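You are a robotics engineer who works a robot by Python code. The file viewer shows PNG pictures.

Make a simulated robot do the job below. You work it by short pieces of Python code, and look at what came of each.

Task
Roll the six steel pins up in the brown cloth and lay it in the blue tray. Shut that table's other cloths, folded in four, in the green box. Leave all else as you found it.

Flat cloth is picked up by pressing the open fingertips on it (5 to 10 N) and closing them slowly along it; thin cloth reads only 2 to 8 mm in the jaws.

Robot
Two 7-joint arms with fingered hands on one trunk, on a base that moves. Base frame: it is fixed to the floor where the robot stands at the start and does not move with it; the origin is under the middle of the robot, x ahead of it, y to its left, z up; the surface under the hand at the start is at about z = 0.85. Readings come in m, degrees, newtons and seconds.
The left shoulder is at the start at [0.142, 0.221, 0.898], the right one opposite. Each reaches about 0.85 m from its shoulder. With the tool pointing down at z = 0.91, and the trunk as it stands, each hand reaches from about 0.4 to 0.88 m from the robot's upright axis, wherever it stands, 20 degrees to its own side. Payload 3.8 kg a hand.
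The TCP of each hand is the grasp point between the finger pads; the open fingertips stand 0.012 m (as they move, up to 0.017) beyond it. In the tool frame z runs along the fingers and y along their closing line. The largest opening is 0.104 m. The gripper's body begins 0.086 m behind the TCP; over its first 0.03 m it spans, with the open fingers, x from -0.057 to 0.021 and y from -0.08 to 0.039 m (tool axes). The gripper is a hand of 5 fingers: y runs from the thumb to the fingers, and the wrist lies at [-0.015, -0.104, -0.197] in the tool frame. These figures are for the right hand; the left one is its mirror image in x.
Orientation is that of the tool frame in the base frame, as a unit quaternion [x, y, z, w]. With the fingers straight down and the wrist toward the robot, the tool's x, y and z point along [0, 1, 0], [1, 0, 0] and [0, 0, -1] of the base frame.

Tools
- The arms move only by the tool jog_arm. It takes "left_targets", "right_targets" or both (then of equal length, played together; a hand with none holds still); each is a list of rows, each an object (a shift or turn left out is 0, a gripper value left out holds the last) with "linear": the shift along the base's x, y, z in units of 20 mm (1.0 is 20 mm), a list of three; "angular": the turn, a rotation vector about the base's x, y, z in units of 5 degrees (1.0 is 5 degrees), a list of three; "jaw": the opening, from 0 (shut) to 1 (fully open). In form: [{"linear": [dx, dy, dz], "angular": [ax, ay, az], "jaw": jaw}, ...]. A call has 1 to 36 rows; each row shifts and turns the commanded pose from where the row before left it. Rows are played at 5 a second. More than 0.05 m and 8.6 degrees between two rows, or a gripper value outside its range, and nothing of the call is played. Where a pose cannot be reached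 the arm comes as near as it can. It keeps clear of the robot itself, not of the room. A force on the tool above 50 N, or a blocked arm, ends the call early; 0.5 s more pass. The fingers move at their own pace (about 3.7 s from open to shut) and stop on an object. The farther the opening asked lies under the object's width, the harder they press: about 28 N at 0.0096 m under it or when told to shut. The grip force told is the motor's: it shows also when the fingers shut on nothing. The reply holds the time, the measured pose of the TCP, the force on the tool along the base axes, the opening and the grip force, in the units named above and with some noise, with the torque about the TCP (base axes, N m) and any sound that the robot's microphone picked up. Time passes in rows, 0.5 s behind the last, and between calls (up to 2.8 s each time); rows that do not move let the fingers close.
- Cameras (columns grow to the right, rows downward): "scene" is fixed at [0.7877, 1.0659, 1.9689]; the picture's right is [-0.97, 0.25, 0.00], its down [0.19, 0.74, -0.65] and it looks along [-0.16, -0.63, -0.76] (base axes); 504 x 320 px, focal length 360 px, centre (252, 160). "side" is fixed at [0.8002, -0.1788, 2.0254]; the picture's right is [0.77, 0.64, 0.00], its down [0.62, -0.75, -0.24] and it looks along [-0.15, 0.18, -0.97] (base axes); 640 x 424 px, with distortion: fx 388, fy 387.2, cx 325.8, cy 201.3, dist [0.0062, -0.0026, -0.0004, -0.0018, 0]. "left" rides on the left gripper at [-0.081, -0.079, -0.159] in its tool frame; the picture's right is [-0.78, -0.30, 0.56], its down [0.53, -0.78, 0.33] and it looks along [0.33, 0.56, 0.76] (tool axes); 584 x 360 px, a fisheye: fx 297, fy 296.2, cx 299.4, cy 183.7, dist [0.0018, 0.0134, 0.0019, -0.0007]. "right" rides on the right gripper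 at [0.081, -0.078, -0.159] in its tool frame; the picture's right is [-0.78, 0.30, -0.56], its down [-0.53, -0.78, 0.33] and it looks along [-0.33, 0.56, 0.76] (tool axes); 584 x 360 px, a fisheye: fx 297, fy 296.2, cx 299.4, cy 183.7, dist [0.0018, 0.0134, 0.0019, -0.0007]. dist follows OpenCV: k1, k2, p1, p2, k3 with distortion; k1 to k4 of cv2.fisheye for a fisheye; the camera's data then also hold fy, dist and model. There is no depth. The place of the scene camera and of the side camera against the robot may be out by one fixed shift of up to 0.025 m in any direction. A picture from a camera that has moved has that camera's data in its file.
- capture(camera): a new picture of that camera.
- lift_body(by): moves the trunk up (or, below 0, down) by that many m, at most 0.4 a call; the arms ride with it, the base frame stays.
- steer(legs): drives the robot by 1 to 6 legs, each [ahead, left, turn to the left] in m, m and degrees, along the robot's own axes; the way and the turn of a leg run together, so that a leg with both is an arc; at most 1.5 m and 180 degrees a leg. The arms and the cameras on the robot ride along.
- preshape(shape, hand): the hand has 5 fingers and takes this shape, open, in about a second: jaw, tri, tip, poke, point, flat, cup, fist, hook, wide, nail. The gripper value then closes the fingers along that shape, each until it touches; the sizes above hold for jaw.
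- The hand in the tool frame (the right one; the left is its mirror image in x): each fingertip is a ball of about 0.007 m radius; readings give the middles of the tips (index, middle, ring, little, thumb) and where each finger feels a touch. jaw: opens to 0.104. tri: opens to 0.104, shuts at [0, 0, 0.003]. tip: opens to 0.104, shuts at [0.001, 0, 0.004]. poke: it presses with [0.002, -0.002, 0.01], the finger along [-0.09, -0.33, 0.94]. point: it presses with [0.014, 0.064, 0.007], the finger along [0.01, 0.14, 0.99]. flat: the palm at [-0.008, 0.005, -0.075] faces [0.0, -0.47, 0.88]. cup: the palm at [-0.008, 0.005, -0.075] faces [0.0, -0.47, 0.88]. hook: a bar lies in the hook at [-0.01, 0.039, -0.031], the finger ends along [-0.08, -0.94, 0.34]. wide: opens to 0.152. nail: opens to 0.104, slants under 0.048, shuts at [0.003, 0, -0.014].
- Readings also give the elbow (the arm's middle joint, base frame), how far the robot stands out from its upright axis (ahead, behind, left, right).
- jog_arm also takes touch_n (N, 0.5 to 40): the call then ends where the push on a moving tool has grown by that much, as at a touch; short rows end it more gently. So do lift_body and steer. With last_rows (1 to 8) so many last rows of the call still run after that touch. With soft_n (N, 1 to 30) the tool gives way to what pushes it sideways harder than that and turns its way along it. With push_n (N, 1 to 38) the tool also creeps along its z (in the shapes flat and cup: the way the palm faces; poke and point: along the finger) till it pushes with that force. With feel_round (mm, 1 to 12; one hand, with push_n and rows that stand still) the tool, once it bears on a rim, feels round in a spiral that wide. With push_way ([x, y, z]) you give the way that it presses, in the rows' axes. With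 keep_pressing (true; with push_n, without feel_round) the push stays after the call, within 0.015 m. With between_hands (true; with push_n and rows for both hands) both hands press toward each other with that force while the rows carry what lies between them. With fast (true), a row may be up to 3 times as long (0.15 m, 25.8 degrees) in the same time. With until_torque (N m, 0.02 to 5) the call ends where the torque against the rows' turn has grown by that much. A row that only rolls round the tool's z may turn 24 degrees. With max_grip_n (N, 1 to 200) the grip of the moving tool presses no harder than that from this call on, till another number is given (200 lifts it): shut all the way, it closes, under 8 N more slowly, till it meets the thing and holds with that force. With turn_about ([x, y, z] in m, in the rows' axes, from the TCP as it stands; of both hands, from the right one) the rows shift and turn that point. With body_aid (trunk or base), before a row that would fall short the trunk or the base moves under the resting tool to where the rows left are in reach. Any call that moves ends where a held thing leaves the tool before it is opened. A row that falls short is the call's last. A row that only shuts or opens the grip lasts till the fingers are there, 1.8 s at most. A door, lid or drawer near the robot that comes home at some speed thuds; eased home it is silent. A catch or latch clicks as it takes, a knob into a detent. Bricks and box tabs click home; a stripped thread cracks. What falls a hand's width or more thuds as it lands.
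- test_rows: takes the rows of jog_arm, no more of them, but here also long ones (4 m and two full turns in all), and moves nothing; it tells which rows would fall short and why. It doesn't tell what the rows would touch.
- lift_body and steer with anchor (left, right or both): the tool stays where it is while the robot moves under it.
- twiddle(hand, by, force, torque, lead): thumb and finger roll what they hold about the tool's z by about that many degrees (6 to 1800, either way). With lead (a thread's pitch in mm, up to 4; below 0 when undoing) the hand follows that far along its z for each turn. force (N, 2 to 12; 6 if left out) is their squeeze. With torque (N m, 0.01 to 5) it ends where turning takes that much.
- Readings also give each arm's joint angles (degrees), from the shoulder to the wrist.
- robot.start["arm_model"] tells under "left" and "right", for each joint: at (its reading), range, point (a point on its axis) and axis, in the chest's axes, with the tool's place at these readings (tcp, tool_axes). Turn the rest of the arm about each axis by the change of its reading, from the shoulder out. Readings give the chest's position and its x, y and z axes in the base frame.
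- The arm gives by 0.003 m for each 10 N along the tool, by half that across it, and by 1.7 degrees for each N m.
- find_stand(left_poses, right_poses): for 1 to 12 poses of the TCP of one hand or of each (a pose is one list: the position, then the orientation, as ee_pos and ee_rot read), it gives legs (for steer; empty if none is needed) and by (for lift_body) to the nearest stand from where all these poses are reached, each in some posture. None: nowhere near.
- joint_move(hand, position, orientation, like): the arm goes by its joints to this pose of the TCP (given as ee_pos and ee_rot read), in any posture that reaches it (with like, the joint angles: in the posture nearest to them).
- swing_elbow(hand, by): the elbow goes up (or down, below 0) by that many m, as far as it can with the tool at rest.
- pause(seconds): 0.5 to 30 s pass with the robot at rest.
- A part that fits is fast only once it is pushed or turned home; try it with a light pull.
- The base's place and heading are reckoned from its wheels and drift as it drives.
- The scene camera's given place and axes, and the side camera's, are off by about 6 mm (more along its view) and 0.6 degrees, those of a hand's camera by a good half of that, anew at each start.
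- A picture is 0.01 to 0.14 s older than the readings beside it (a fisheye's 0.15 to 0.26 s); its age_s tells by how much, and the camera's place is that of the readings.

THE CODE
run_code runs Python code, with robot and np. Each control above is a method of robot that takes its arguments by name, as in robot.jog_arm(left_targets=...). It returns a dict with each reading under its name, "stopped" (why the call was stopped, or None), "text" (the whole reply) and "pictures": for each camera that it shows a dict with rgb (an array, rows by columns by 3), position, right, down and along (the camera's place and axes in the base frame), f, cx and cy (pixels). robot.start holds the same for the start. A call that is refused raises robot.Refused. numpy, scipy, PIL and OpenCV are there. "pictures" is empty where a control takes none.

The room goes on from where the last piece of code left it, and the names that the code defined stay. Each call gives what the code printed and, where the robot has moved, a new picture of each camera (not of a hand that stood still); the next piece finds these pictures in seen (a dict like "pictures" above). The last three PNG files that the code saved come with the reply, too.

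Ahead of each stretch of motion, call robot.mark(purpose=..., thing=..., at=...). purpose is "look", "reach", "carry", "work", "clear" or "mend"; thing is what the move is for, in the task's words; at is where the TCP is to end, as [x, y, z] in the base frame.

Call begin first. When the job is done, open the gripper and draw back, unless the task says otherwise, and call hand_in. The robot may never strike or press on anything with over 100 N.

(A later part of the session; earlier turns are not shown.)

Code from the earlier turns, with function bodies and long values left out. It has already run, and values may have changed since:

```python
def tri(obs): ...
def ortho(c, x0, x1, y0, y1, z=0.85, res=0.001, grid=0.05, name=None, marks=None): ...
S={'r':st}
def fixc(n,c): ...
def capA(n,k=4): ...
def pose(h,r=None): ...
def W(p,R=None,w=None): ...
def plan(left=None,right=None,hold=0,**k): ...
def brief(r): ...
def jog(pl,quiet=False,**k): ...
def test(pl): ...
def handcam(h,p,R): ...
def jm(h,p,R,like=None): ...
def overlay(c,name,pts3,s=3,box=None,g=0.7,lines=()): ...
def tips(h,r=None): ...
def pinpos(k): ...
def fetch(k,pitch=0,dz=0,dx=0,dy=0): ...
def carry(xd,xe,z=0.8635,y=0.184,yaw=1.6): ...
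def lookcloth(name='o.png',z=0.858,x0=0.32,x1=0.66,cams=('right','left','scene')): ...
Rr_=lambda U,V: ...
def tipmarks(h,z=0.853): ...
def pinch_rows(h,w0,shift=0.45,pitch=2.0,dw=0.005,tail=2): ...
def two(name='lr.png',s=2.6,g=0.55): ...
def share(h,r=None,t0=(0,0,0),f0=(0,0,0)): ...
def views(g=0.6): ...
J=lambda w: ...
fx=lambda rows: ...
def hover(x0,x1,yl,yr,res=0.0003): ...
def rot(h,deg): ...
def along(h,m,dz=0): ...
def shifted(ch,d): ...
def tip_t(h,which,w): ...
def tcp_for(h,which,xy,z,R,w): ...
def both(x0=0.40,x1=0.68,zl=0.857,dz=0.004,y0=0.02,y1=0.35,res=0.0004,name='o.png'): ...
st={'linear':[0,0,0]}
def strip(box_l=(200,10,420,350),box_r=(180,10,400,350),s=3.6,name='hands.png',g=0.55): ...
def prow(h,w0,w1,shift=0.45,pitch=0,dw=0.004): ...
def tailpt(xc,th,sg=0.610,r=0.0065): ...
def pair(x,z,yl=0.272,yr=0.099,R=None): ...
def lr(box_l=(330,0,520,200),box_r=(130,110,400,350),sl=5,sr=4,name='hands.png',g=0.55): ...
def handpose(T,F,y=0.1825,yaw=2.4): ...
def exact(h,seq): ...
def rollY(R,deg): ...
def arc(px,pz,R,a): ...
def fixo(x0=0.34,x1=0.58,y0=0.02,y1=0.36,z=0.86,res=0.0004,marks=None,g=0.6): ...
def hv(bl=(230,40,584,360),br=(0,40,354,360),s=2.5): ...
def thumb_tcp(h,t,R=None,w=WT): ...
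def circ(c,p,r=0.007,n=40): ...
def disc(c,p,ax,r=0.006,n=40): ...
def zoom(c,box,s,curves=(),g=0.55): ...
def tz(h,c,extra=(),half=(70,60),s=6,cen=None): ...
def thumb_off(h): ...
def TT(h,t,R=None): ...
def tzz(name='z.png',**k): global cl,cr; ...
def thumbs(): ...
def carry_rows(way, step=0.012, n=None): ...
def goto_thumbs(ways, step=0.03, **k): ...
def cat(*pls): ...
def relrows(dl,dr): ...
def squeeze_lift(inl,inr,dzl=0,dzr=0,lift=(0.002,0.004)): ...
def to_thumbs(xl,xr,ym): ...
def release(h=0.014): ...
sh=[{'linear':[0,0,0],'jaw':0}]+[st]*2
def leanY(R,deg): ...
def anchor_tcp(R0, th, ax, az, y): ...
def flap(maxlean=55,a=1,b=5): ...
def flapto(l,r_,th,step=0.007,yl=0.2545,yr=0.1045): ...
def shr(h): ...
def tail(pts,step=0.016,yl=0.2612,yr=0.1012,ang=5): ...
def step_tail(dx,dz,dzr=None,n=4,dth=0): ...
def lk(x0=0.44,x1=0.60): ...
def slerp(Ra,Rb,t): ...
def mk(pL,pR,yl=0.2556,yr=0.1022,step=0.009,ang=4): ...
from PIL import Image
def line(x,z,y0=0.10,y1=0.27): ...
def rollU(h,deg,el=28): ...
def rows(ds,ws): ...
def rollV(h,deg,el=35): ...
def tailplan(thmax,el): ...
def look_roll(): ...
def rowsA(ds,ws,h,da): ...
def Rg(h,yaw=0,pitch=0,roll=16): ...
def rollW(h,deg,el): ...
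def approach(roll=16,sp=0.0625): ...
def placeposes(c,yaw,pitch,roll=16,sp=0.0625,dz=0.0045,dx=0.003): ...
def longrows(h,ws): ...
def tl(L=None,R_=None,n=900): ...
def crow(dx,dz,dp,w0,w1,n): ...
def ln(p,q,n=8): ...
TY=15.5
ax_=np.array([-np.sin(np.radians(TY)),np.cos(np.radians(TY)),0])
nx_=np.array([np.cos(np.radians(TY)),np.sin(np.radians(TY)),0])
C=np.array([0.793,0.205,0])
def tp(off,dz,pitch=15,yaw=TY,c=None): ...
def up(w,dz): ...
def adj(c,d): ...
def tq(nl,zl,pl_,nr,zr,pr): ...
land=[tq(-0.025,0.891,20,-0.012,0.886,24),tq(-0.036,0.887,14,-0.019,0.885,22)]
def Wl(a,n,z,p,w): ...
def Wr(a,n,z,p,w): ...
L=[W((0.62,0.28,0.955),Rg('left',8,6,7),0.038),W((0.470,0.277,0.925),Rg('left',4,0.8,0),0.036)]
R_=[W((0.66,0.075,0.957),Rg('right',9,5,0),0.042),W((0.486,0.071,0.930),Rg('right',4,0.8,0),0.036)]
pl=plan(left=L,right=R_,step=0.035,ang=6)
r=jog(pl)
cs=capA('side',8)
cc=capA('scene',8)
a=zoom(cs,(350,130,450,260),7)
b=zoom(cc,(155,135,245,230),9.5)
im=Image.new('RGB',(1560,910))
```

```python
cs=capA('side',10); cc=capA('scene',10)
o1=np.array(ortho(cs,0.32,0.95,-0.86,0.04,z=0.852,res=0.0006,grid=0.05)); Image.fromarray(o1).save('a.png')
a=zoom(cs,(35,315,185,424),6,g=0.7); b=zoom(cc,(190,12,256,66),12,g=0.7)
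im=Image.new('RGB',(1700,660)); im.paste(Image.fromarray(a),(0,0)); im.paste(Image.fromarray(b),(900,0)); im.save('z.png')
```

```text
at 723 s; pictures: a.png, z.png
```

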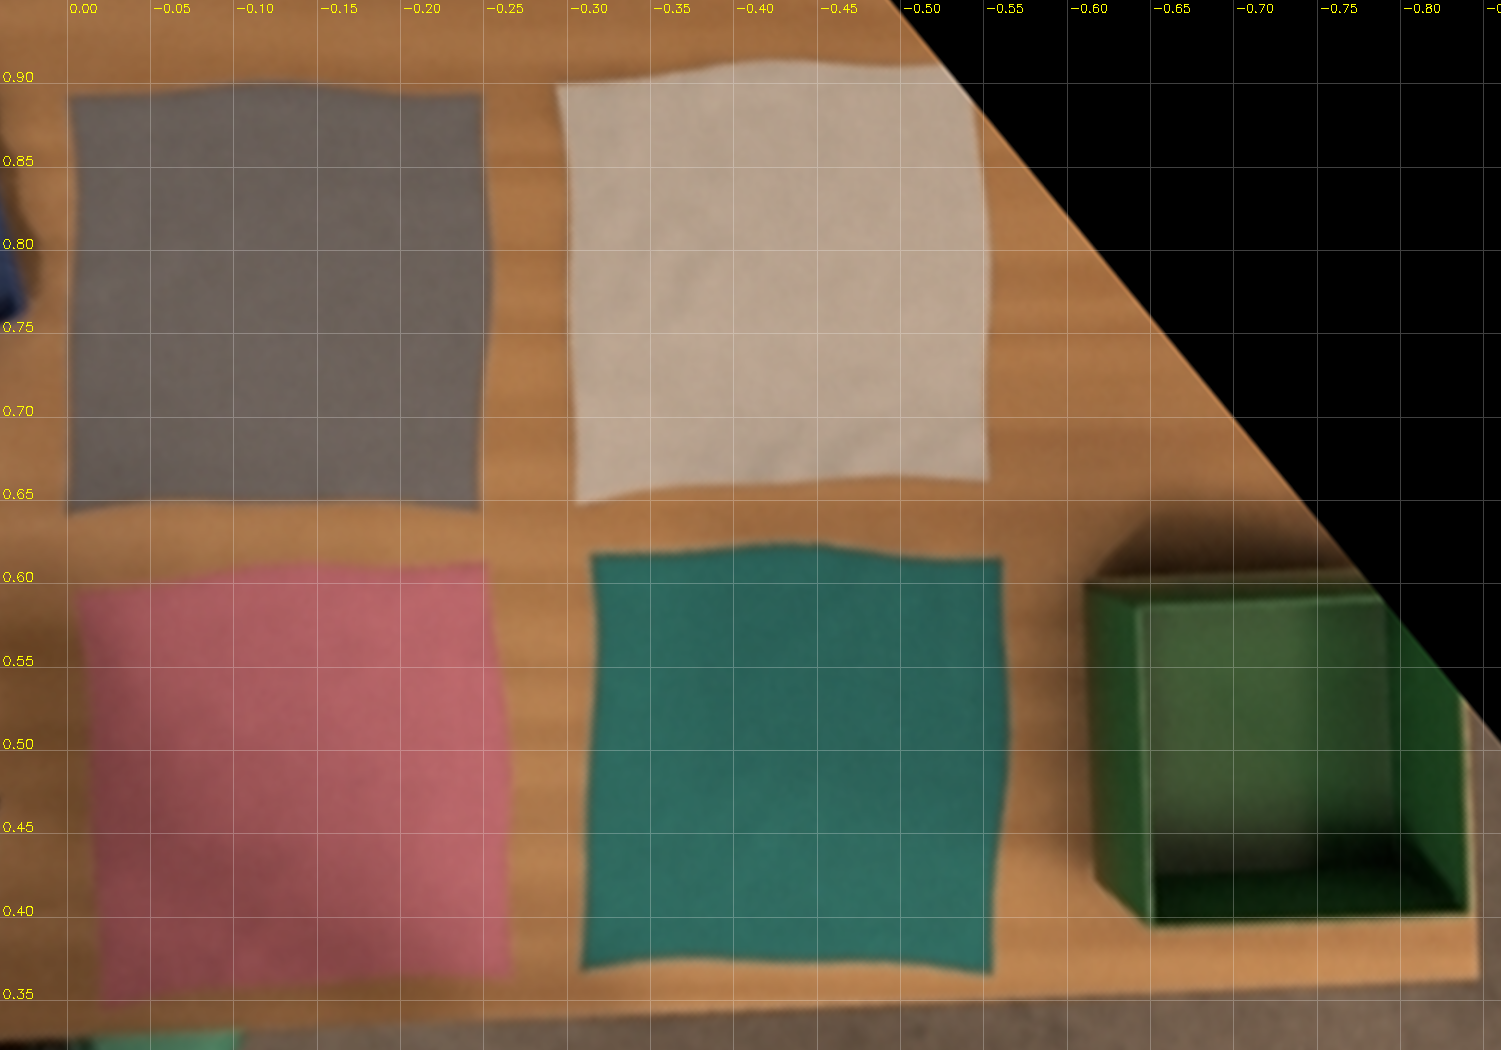

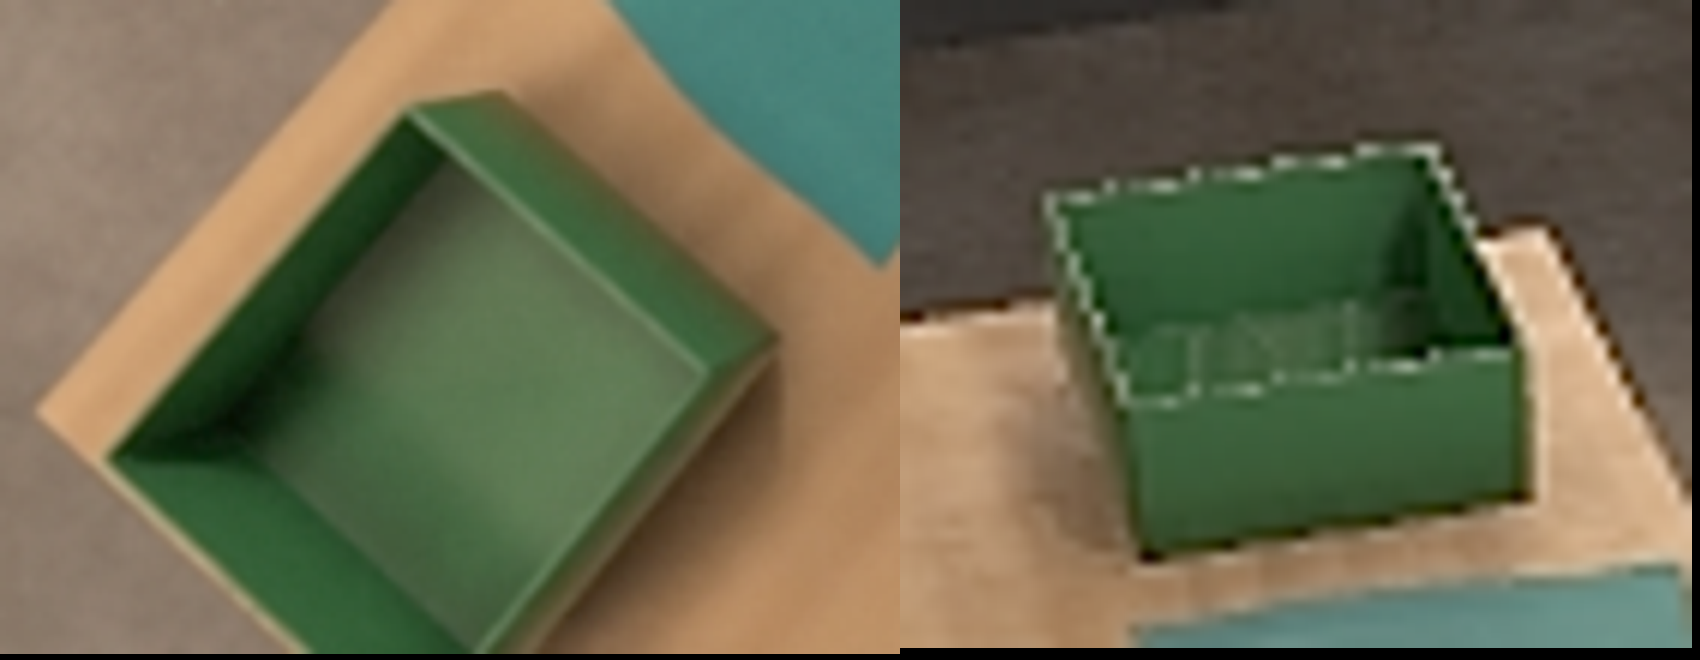

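```python
r=robot.steer(legs=[[0.008,-0.312,0.3]]); S['r']=r
brief(r); print(r['robot x, y, heading'])
both(0.33,0.64,zl=0.850,dz=0.005,y0=-0.30,y1=0.02,res=0.0004)
```

```text
t=725.7 stopped=None
 left pos [ 0.4755 -0.023   0.9255] F [0.5, 0.2, 0.0] w 0.0327 g 0.1 q [ 32  44 -58 134  13 -94  70] el [0.25 0.28 1.06]
 right pos [ 0.4929 -0.2292  0.9304] F [0.4, 0.5, 0.1] w 0.0364 g 0.1 q [ 23  42 -45 133  15 -88  54] el [ 0.22 -0.52  1.04]
[0.0993, -0.1256, 0.2]
at 726 s; pictures: scene, right, left, side, o.png
```

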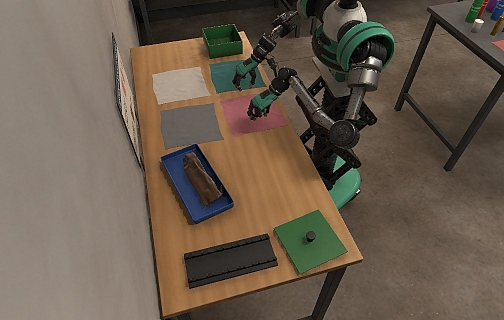

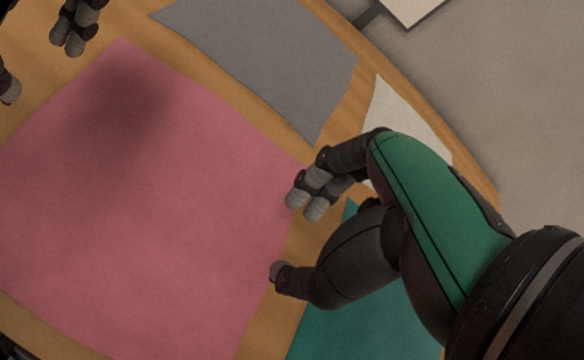

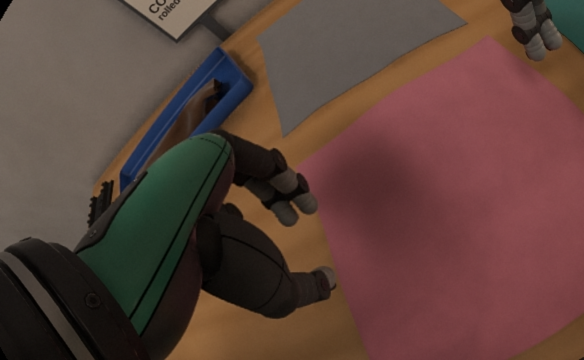

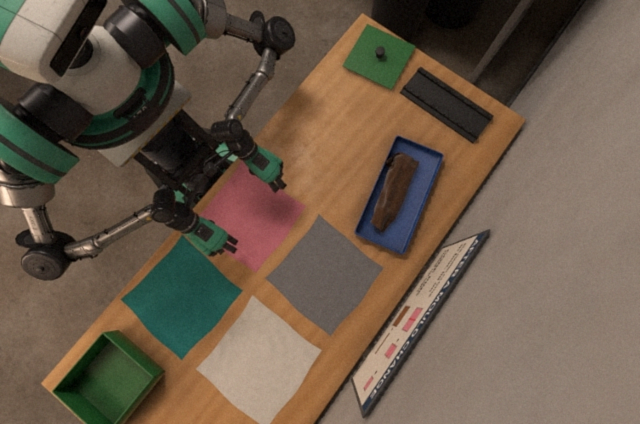

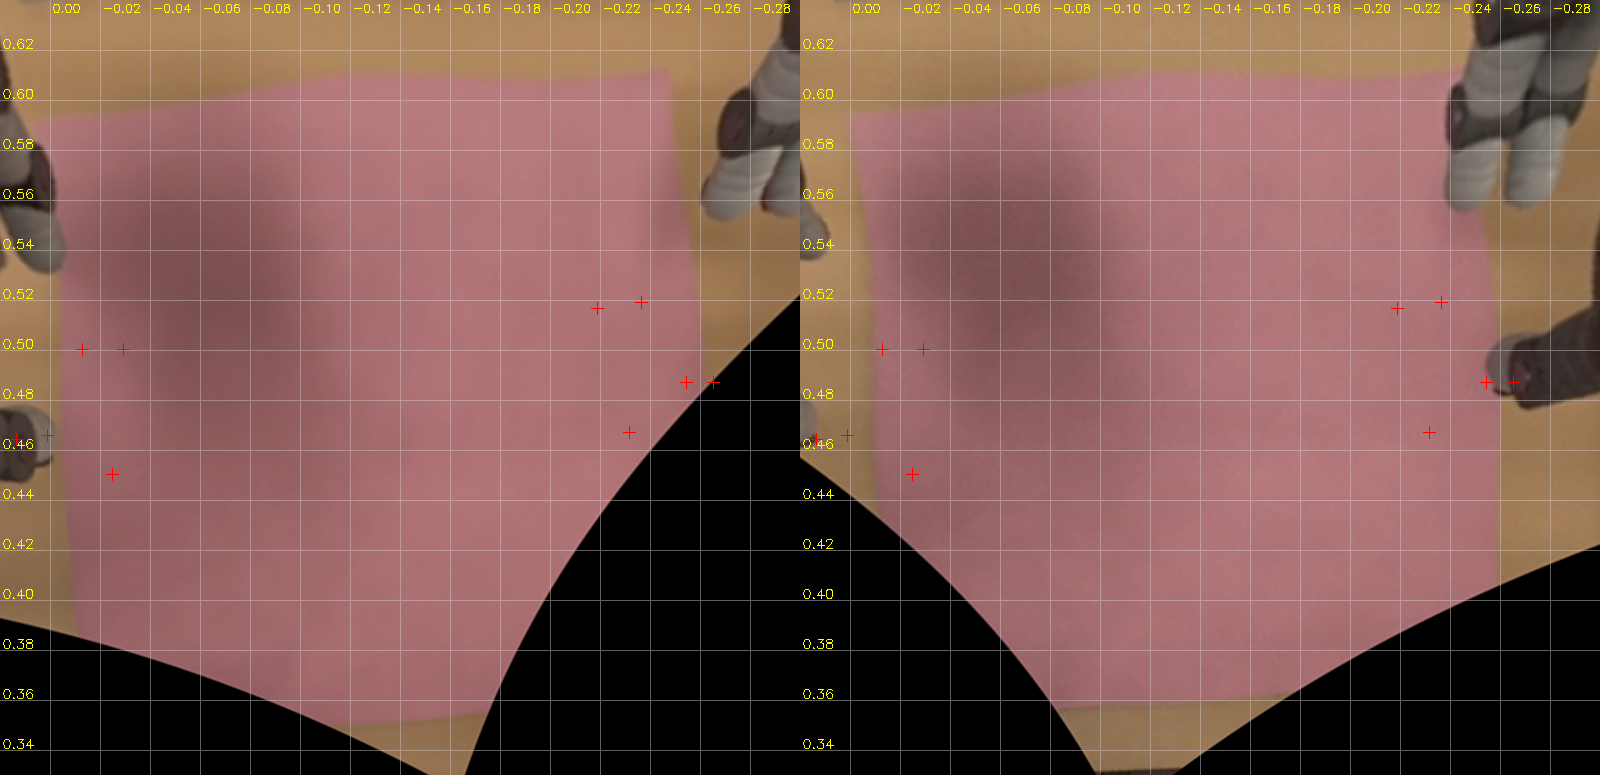

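```python
import inspect
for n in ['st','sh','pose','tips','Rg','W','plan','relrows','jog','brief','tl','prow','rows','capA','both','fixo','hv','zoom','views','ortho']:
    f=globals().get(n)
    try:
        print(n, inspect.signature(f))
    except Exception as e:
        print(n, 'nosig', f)
print(pose('left'), pose('right'))
print(S['r']['text'])
```

```text
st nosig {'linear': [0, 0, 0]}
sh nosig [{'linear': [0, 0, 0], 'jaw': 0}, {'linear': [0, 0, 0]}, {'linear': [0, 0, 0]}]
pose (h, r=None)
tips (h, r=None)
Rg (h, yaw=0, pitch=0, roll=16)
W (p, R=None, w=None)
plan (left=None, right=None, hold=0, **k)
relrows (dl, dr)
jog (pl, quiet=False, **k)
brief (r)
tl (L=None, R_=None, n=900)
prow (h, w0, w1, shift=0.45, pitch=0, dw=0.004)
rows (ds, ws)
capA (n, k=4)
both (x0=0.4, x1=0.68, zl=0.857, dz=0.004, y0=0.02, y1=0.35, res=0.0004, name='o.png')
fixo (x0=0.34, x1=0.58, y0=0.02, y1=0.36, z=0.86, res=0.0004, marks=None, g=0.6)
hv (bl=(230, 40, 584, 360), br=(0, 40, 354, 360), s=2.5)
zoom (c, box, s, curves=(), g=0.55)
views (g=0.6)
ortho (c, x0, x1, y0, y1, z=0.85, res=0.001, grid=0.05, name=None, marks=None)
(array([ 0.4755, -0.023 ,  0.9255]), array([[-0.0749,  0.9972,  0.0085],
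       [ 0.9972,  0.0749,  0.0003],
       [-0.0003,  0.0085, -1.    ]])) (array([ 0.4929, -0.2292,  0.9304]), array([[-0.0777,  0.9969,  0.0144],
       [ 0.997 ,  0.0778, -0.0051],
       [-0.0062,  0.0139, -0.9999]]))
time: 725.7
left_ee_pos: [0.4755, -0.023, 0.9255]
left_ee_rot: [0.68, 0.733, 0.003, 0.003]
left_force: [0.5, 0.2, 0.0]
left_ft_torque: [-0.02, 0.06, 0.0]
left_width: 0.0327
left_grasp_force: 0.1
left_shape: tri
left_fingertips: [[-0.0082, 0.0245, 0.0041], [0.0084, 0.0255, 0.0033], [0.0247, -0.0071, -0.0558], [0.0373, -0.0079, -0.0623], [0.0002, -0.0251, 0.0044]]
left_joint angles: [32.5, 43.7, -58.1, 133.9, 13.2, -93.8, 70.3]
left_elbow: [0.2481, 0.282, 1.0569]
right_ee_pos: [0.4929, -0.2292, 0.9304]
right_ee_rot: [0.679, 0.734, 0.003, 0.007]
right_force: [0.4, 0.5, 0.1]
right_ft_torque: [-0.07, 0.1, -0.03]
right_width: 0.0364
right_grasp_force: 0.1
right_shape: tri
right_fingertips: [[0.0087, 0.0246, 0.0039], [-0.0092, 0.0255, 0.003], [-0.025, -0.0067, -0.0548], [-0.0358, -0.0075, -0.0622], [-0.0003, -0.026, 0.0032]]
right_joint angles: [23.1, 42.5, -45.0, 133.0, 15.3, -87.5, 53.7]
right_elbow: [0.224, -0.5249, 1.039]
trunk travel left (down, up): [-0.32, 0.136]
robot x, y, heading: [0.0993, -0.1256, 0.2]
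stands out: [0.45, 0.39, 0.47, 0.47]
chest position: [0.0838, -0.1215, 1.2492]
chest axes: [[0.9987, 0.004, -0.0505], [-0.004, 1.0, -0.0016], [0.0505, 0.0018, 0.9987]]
at 726 s; pictures: none, as the robot has not moved
```

```python
import dis
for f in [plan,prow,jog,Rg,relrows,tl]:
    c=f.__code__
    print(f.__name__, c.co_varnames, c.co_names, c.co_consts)
cs=capA('side',3); cc=capA('scene',3); cl=capA('left',2); cr=capA('right',2)
Image.fromarray(np.hstack([np.asarray(Image.fromarray(cs['rgb'].astype(np.uint8)).resize((960,636))),np.asarray(Image.fromarray(cc['rgb'].astype(np.uint8)).resize((1002,636)))])).save('a.png')
Image.fromarray(np.hstack([cl['rgb'].astype(np.uint8),cr['rgb'].astype(np.uint8)])).resize((1752,540)).save('b.png')
```

```text
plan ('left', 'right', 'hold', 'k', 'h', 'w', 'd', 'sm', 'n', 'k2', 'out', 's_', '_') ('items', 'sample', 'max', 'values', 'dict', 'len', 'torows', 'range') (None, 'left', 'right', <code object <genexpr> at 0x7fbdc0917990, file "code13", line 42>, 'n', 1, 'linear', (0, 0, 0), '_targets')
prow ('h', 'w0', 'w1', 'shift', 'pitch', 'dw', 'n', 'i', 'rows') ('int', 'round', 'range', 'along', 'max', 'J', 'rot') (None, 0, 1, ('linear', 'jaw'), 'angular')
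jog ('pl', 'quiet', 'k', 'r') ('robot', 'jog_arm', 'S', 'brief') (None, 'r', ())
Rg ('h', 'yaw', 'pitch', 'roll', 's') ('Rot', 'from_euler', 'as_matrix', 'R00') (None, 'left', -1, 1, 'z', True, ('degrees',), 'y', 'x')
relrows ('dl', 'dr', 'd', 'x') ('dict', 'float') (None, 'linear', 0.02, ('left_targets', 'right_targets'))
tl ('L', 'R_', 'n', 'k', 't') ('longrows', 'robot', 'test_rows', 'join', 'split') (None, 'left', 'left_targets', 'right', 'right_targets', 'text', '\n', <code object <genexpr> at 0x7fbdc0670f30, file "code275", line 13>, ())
at 726 s; pictures: a.png, b.png
```

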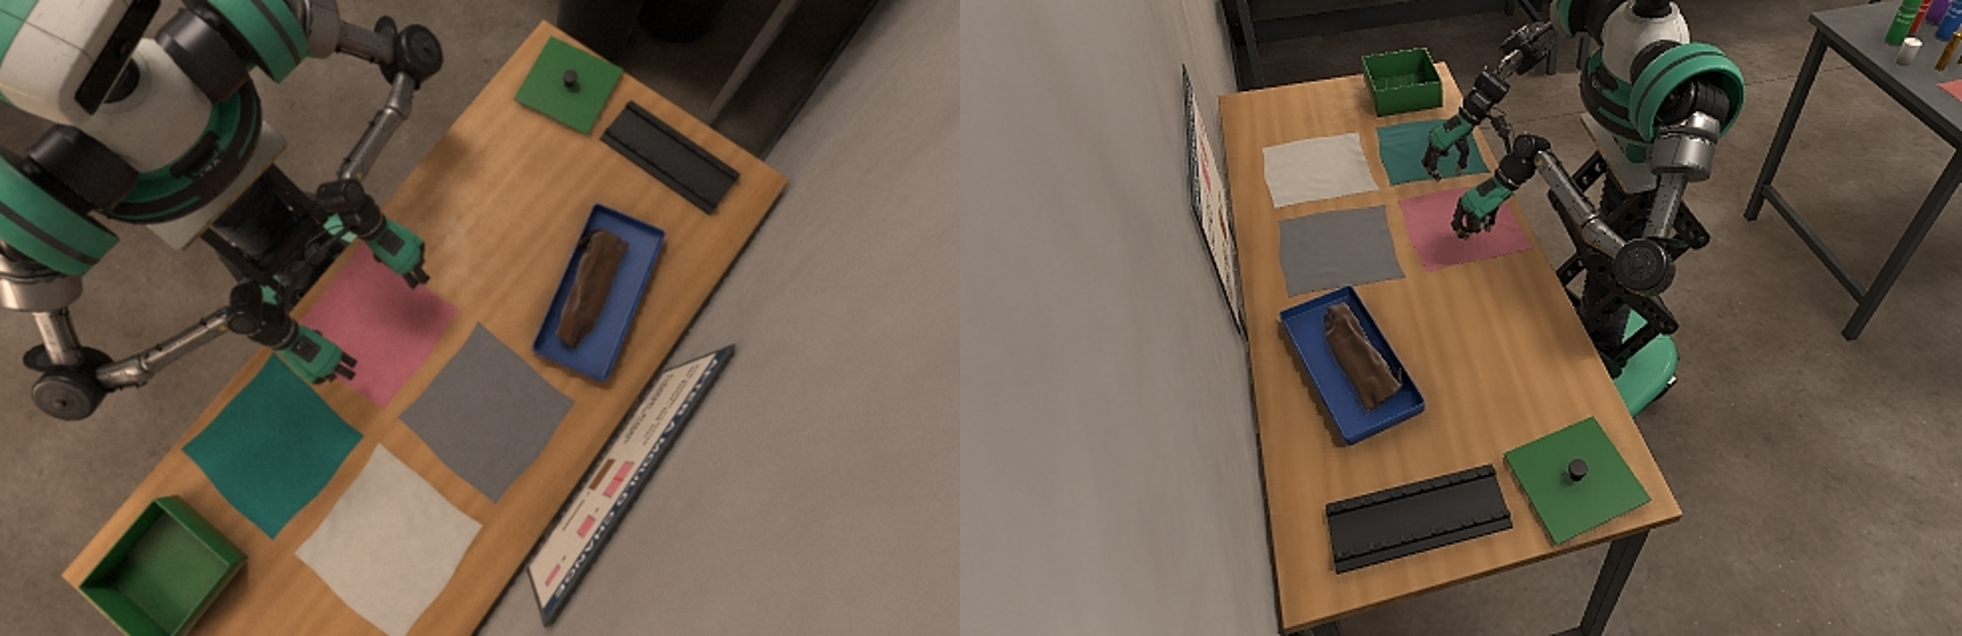

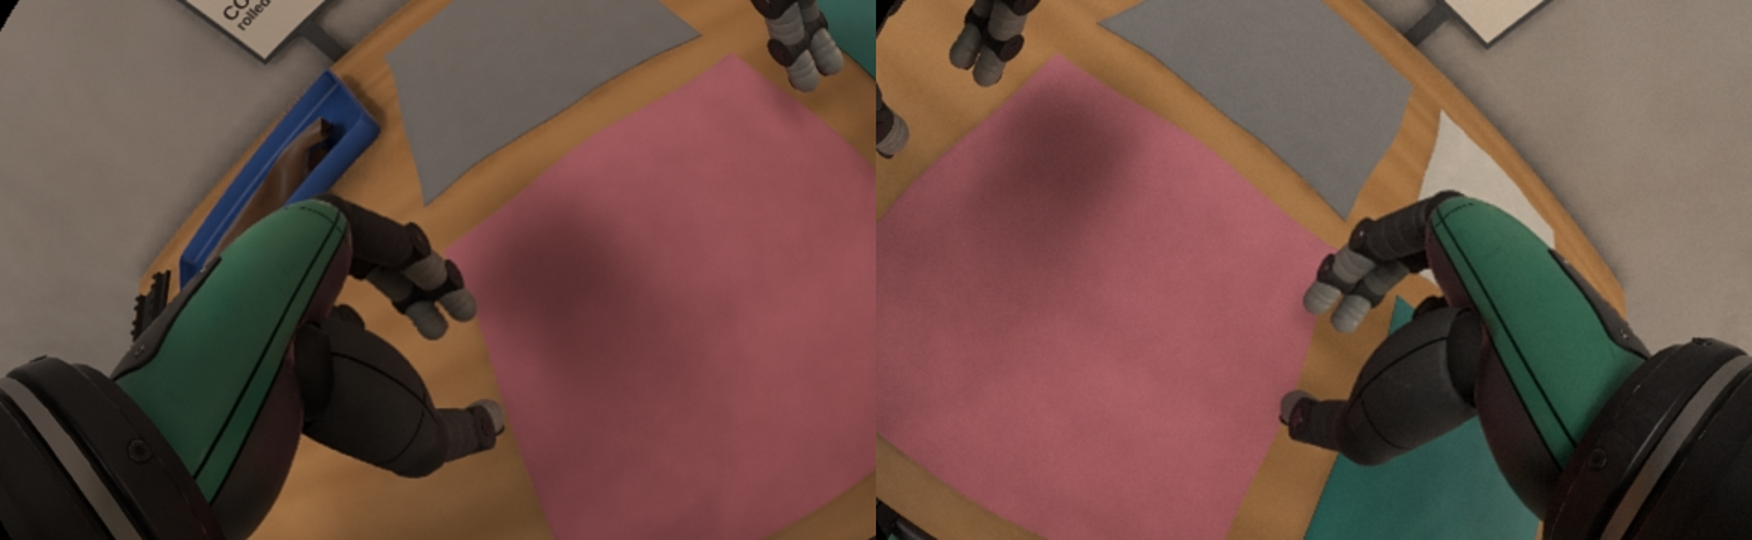

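```python
print(prow('left',0.035,0.016,shift=0,pitch=-0.7))
yw=4.3
pl=plan(left=[W([0.476,-0.027,0.875],Rg('left',yw,0.8,0),0.035),W([0.476,-0.027,0.8625],Rg('left',yw,0.8,0),0.035)],
        right=[W([0.491,-0.240,0.879],Rg('right',yw,0.8,0),0.035),W([0.491,-0.240,0.8665],Rg('right',yw,0.8,0),0.035)])
for k,v in pl.items():
    print(k); [print('  ',x) for x in v]
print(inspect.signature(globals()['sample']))
```

```text
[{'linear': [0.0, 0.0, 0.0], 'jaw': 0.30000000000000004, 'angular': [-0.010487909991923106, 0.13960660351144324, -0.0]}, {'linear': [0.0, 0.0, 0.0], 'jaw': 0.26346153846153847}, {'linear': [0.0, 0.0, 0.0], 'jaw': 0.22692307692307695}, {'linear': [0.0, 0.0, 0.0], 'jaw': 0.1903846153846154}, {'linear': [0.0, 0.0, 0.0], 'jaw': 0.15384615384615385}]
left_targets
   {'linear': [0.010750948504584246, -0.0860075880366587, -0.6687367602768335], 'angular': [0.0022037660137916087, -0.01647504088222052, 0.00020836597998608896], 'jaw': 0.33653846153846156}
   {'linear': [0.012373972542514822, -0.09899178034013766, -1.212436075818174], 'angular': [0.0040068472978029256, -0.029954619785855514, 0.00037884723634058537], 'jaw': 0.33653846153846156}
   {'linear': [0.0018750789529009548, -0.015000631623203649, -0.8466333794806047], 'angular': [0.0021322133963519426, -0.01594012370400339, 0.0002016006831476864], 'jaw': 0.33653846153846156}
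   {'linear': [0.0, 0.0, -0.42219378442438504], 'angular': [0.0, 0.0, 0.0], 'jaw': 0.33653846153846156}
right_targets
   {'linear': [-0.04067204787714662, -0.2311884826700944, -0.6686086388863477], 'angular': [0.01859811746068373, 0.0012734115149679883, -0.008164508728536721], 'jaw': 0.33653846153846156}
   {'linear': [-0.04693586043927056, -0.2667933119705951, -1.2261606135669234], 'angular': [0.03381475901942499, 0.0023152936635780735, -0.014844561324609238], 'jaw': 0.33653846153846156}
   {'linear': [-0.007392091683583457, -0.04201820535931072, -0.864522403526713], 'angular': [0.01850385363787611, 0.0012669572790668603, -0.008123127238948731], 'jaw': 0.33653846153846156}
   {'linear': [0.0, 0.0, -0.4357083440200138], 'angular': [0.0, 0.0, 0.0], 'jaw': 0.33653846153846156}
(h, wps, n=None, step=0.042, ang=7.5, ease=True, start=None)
at 726 s; pictures: none, as the robot has not moved
```

```python
robot.mark(purpose='reach',thing='pink cloth',at=[0.476,-0.027,0.8625])
r=jog(pl,max_grip_n=15)
r=jog(dict(left_targets=[st]*3,right_targets=[st]*3),push_n=9)
robot.mark(purpose='work',thing='pink cloth',at=[0.476,-0.027,0.86])
r=jog(dict(left_targets=prow('left',0.035,0.016,shift=0,pitch=-0.7),right_targets=prow('right',0.035,0.016,shift=0,pitch=-0.7)),push_n=9)
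r=jog(dict(left_targets=sh,right_targets=sh),push_n=5,max_grip_n=15)
print(r['text'])
```

```text
t=726.9 stopped=None
 left pos [ 0.4758 -0.0284  0.8625] F [-0.2, -0.3, 0.3] w 0.0358 g 0.2 q [ 28  43 -62 127   5 -85  73] el [0.23 0.28 1.04]
 right pos [ 0.4909 -0.2405  0.8662] F [0.4, 0.6, 0.2] w 0.0358 g 0.1 q [ 16  45 -47 127   9 -76  56] el [ 0.2  -0.53  1.03]
  | left joints allow a turn about the tool's z of: [250.0, -40.0]
  | right joints allow a turn about the tool's z of: [80.0, -240.0]
t=728.0 stopped=None
 left pos [ 0.4755 -0.0292  0.8607] F [-0.3, 0.2, 11.8] w 0.0348 g 0.1 q [ 27  43 -62 126   5 -84  72] el [0.23 0.28 1.04]
 right pos [ 0.4904 -0.2405  0.8652] F [0.1, 0.7, 9.8] w 0.0340 g 0.1 q [ 16  44 -47 127  10 -76  55] el [ 0.2  -0.53  1.03]
  | left_mean force: [0.12, 0.05, 7.59]
  | right_mean force: [0.08, 0.18, 7.72]
  | left joints allow a turn about the tool's z of: [250.0, -40.0]
  | right joints allow a turn about the tool's z of: [80.0, -240.0]
t=730.8 stopped=None
 left pos [ 0.4771 -0.0288  0.8593] F [2.4, -0.1, 6.8] w 0.0122 g 2.3 q [ 27  43 -62 126   5 -84  72] el [0.23 0.28 1.04]
 right pos [ 0.4918 -0.2405  0.8632] F [1.5, 1.6, 5.6] w 0.0151 g 3.0 q [ 17  44 -47 127  10 -76  55] el [ 0.2  -0.53  1.03]
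  | left_mean force: [1.45, -0.2, 7.98]
  | right_mean force: [0.96, 0.8, 8.11]
  | left joints allow a turn about the tool's z of: [250.0, -40.0]
  | right joints allow a turn about the tool's z of: [80.0, -240.0]
t=732.1 stopped=None
 left pos [ 0.4764 -0.0287  0.8592] F [1.6, -0.5, 4.9] w 0.0085 g 15.5 q [ 27  43 -62 126   5 -84  72] el [0.23 0.28 1.04]
 right pos [ 0.4914 -0.2406  0.8633] F [1.5, 1.0, 5.1] w 0.0099 g 15.3 q [ 16  44 -47 127  10 -76  55] el [ 0.2  -0.53  1.03]
  | left_mean force: [1.72, -0.75, 4.89]
  | right_mean force: [1.41, 1.23, 5.0]
  | left joints allow a turn about the tool's z of: [250.0, -40.0]
  | right joints allow a turn about the tool's z of: [80.0, -240.0]
time: 732.1
left_ee_pos: [0.4764, -0.0287, 0.8592]
left_ee_rot: [0.681, 0.733, 0.003, 0.005]
left_force: [1.6, -0.5, 4.9]
left_mean force: [1.72, -0.75, 4.89]
left_ft_torque: [-0.02, 0.06, 0.01]
left_width: 0.0085
left_grasp_force: 15.5
left_shape: tri
left_fingertips: [[-0.0084, 0.0101, 0.0031], [0.0093, 0.0091, 0.002], [0.0241, -0.0047, -0.0651], [0.0369, -0.0064, -0.0698], [-0.0008, -0.004, 0.0013]]
left_joint angles: [27.3, 42.7, -62.2, 126.2, 5.4, -84.4, 72.4]
left_elbow: [0.23, 0.278, 1.0421]
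right_ee_pos: [0.4914, -0.2406, 0.8633]
right_ee_rot: [0.679, 0.734, 0.004, 0.002]
right_force: [1.5, 1.0, 5.1]
right_mean force: [1.41, 1.23, 5.0]
right_ft_torque: [-0.03, 0.07, -0.04]
right_width: 0.0099
right_grasp_force: 15.3
right_shape: tri
right_fingertips: [[0.0085, 0.0089, 0.0035], [-0.0089, 0.0092, 0.0013], [-0.025, -0.0042, -0.0653], [-0.0376, -0.0049, -0.0709], [0.0011, -0.0046, 0.0004]]
right_joint angles: [16.5, 44.3, -47.0, 126.7, 9.6, -75.9, 55.2]
right_elbow: [0.1974, -0.5319, 1.0341]
left joints allow a turn about the tool's z of: [250.0, -40.0]
right joints allow a turn about the tool's z of: [80.0, -240.0]
trunk travel left (down, up): [-0.32, 0.136]
robot x, y, heading: [0.0993, -0.1255, 0.2]
stands out: [0.44, 0.39, 0.46, 0.48]
chest position: [0.0829, -0.1229, 1.2493]
chest axes: [[0.9987, 0.0039, -0.0499], [-0.0039, 1.0, 0.0], [0.0499, 0.0002, 0.9988]]
at 732 s; pictures: scene, right, left, side
```

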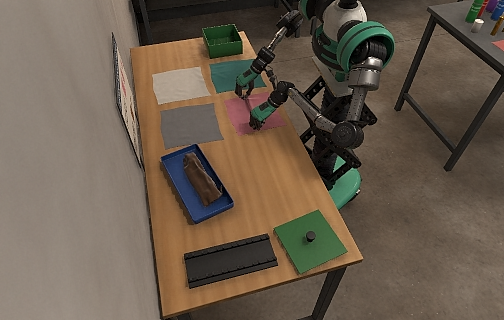

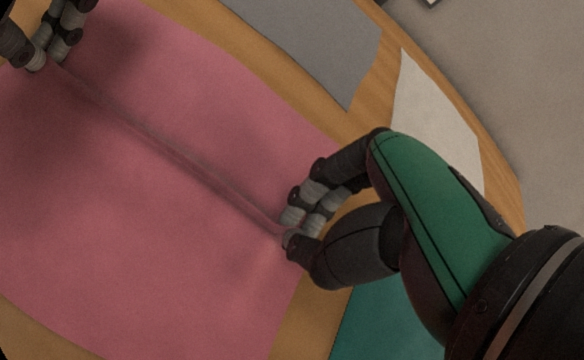

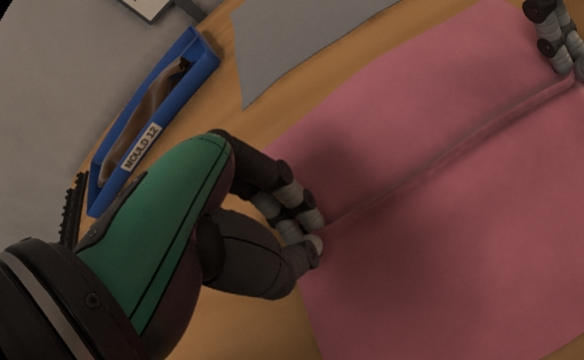

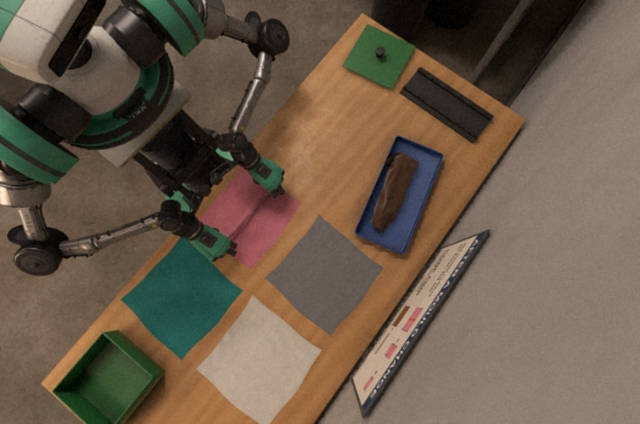

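```python
pL,_=pose('left'); pR,_=pose('right')
u=np.array([np.cos(np.radians(yw)),np.sin(np.radians(yw)),0]); Z=np.array([0,0,1.])
arc=[(0.0,0.012),(0.008,0.045),(0.035,0.088),(0.07,0.120),(0.105,0.135)]
pl=plan(left=[W(pL+u*a+Z*b,Rg('left',yw,0.5,0)) for a,b in arc],right=[W(pR+u*a+Z*b,Rg('right',yw,0.5,0)) for a,b in arc],step=0.02)
print(len(pl['left_targets']))
robot.mark(purpose='work',thing='pink cloth',at=list(pL+u*0.105+Z*0.135))
r=jog(pl)
views()
```

```text
11
t=734.9 stopped=None
 left pos [ 0.5809 -0.0211  0.9924] F [0.4, -1.6, 0.3] w 0.0060 g 15.0 q [ 46  34 -49 117  25 -95  58] el [0.31 0.24 1.08]
 right pos [ 0.5958 -0.2329  0.9957] F [0.4, 2.3, 0.2] w 0.0073 g 15.0 q [ 40  32 -40 115  26 -92  43] el [ 0.3  -0.48  1.06]
  | left joints allow a turn about the tool's z of: [220.0, -30.0]
  | right joints allow a turn about the tool's z of: [40.0, -210.0]
at 735 s; pictures: scene, right, left, side, fix.png, hands.png
```

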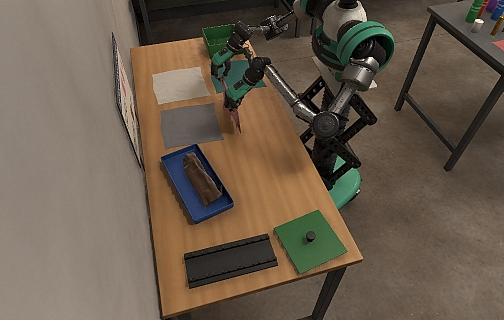

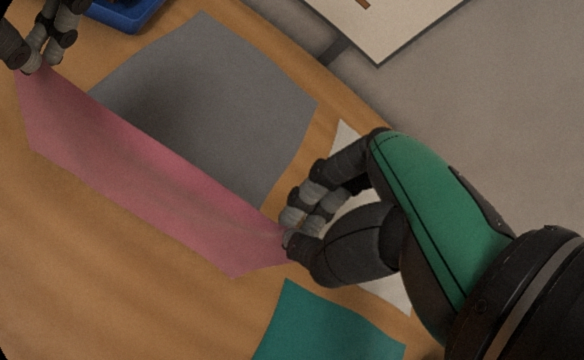

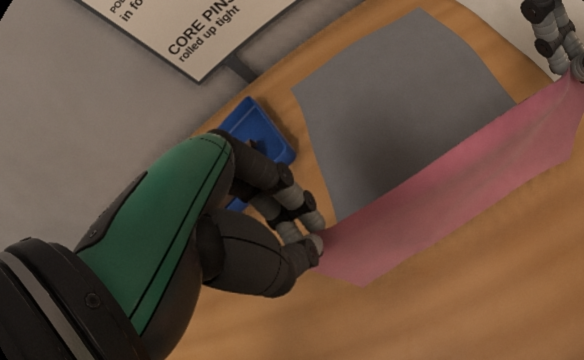

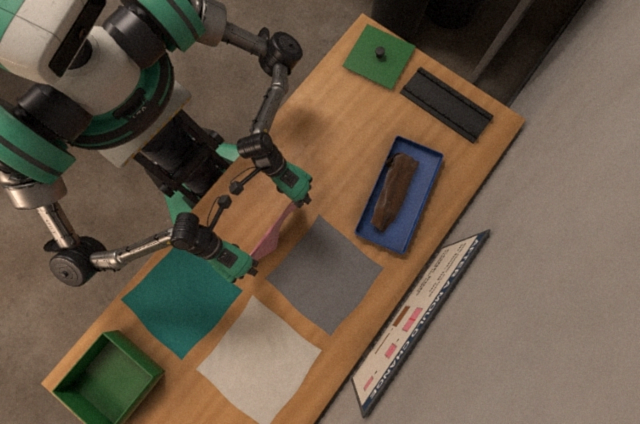

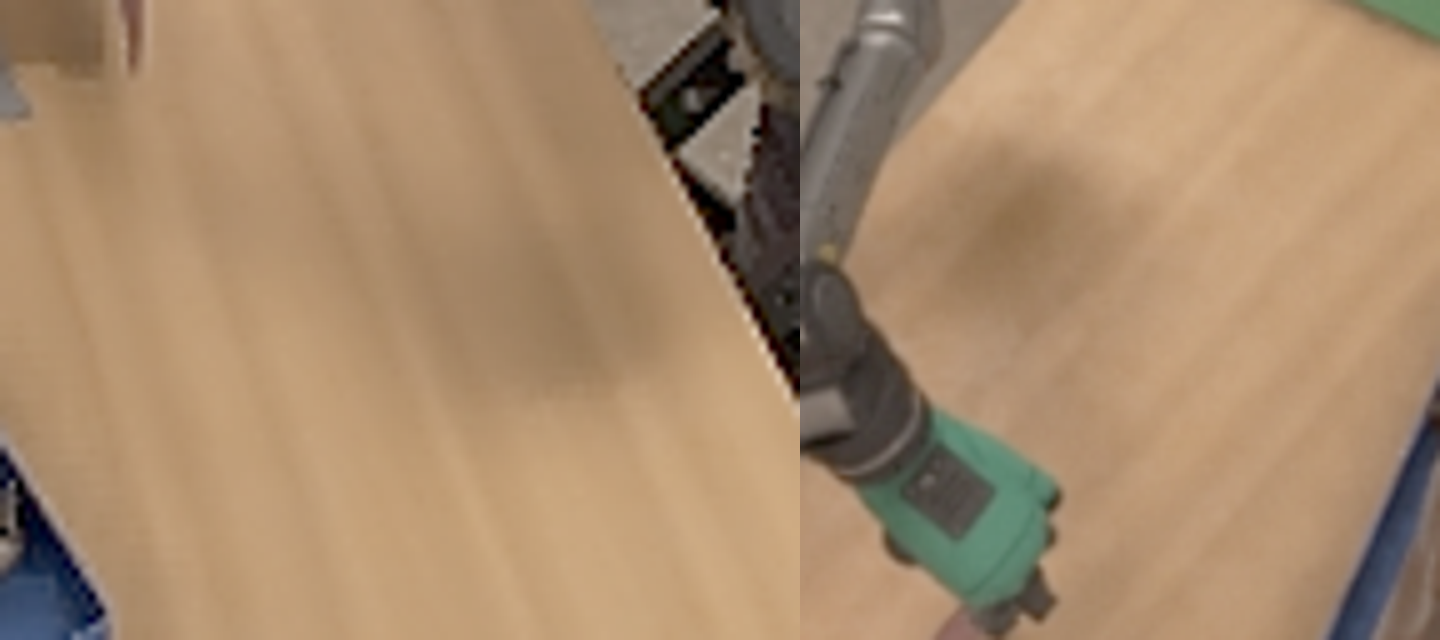

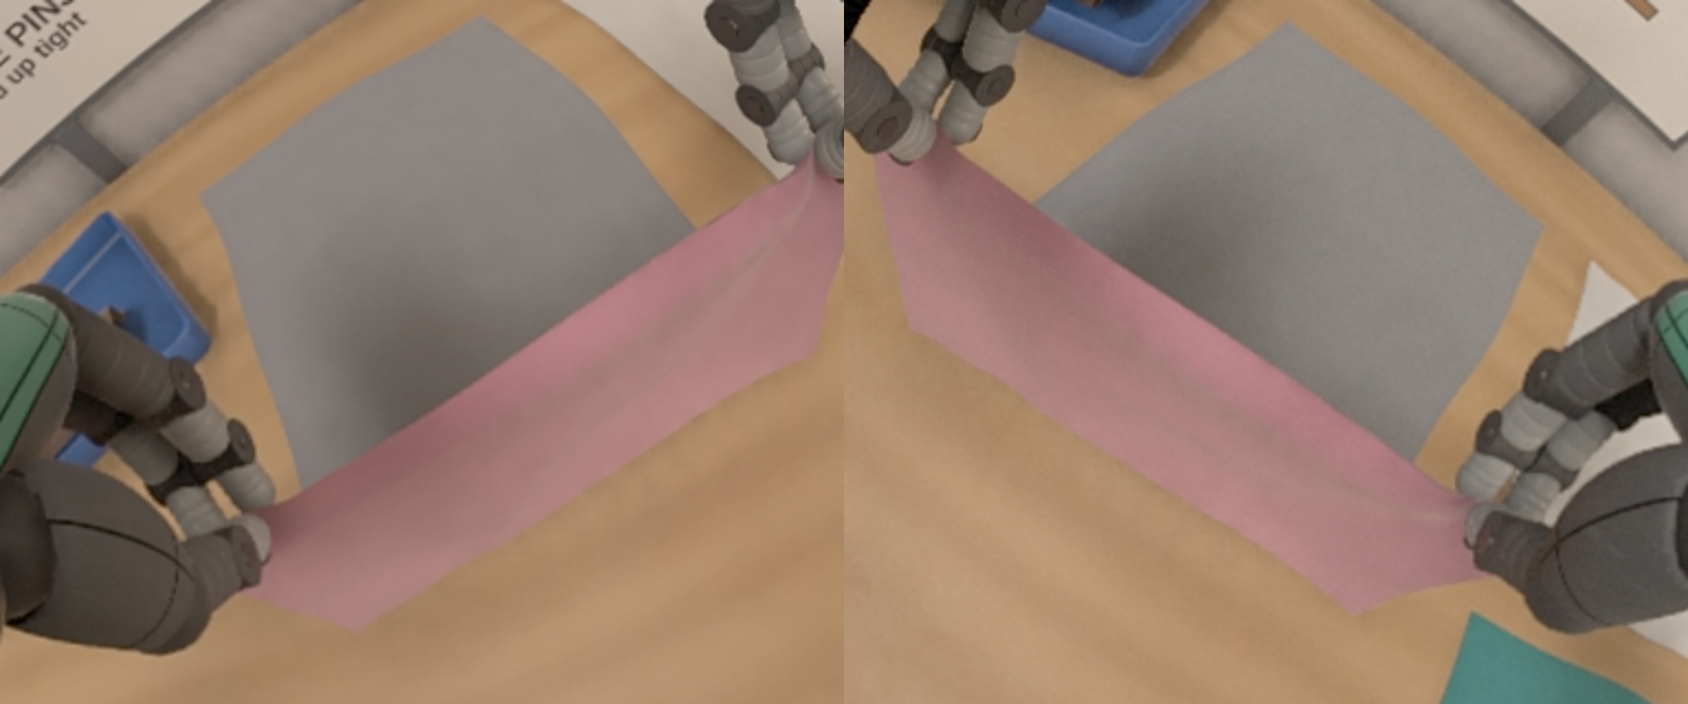

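```python
cl=capA('left',2); cr=capA('right',2); cc=capA('scene',4); cs=capA('side',4)
print(tri([(cl,(362,287)),(cr,(28,148))]))
print(tri([(cl,(570,161)),(cr,(233,278))]))
a=zoom(cc,(205,80,275,150),10); b=zoom(cs,(230,185,320,275),700/90)
print(a.shape,b.shape)
Image.fromarray(np.hstack([a[:700],b[:700]])).save('a.png')
```

```text
(array([ 0.5612, -0.0023,  0.8653]), [array([-0.6, -1.9]), array([-1.4,  1.6])])
(array([ 0.5802, -0.2501,  0.858 ]), [array([-1.5, -3.7]), array([-2.2,  2.9])])
(700, 700, 3) (700, 700, 3)
at 737 s; pictures: a.png
```

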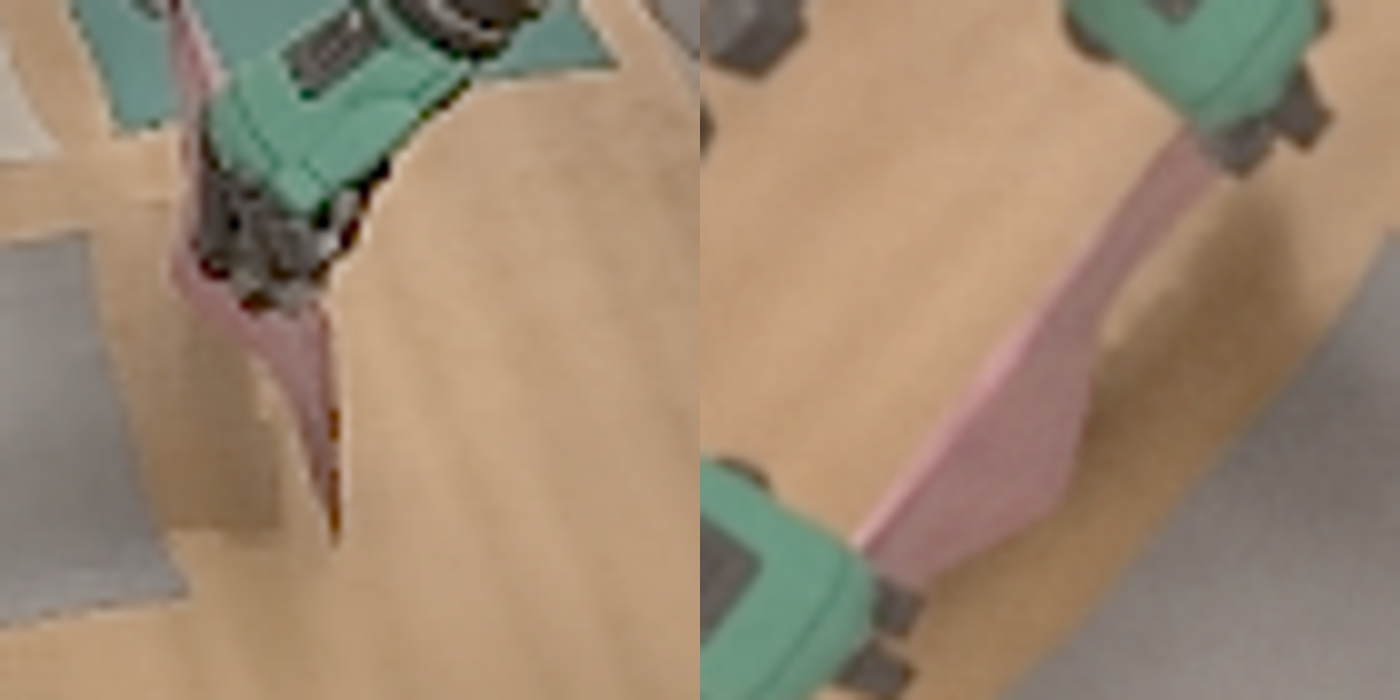

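```python
pL,_=pose('left'); pR,_=pose('right')
def laywps(h,p0,path,yw):
    u=np.array([np.cos(np.radians(yw)),np.sin(np.radians(yw)),0])
    out=[]
    for a,z,pt in path:
        p=p0+u*a; p[2]=z+(0.0045 if h=='right' else 0)
        out.append(W(p,Rg(h,yw,pt,0)))
    return out
for sh_,pm in [(0,40),(0,28),(0.02,40),(0.02,30)]:
    path=[(-0.008+sh_,0.981,8),(-0.035+sh_,0.975,pm*.4),(-0.07+sh_,0.962,pm*.6),(-0.105+sh_,0.936,pm*.78),(-0.13+sh_,0.903,pm*.92),(-0.143+sh_,0.878,pm),(-0.165+sh_,0.888,pm)]
    print(sh_,pm); tl(laywps('left',pL,path,yw),laywps('right',pR,path,yw))
```

```text
0 40
0 28
0.02 40
0.02 30
at 737 s; pictures: scene, side
```

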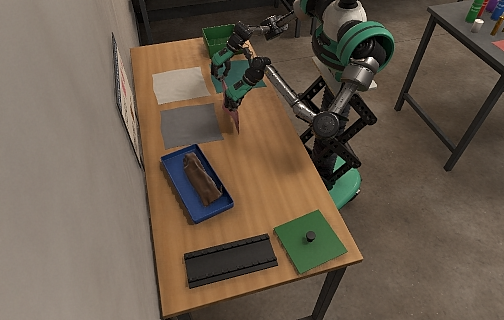

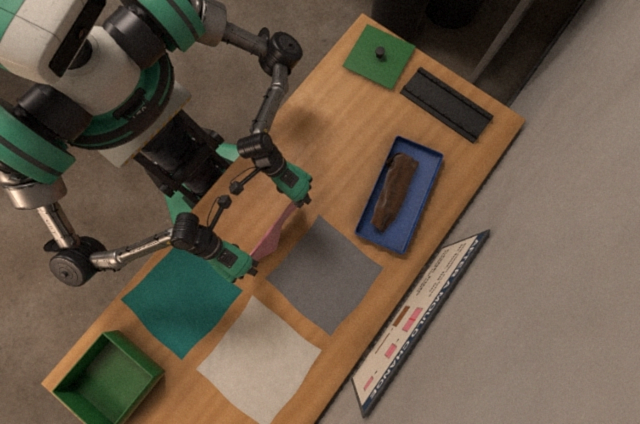

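```python
for sh_,pm in [(0,40),(0,28),(0.02,40),(0.02,30)]:
    path=[(-0.008+sh_,0.981,8),(-0.035+sh_,0.975,pm*.4),(-0.07+sh_,0.962,pm*.6),(-0.105+sh_,0.936,pm*.78),(-0.13+sh_,0.903,pm*.92),(-0.143+sh_,0.878,pm),(-0.165+sh_,0.888,pm)]
    print(sh_,pm, tl(laywps('left',pL,path,yw),laywps('right',pR,path,yw)))
```

```text
0 40 every row is in reach
0 28 every row is in reach
0.02 40 every row is in reach
0.02 30 every row is in reach
at 737 s; pictures: scene, side
```

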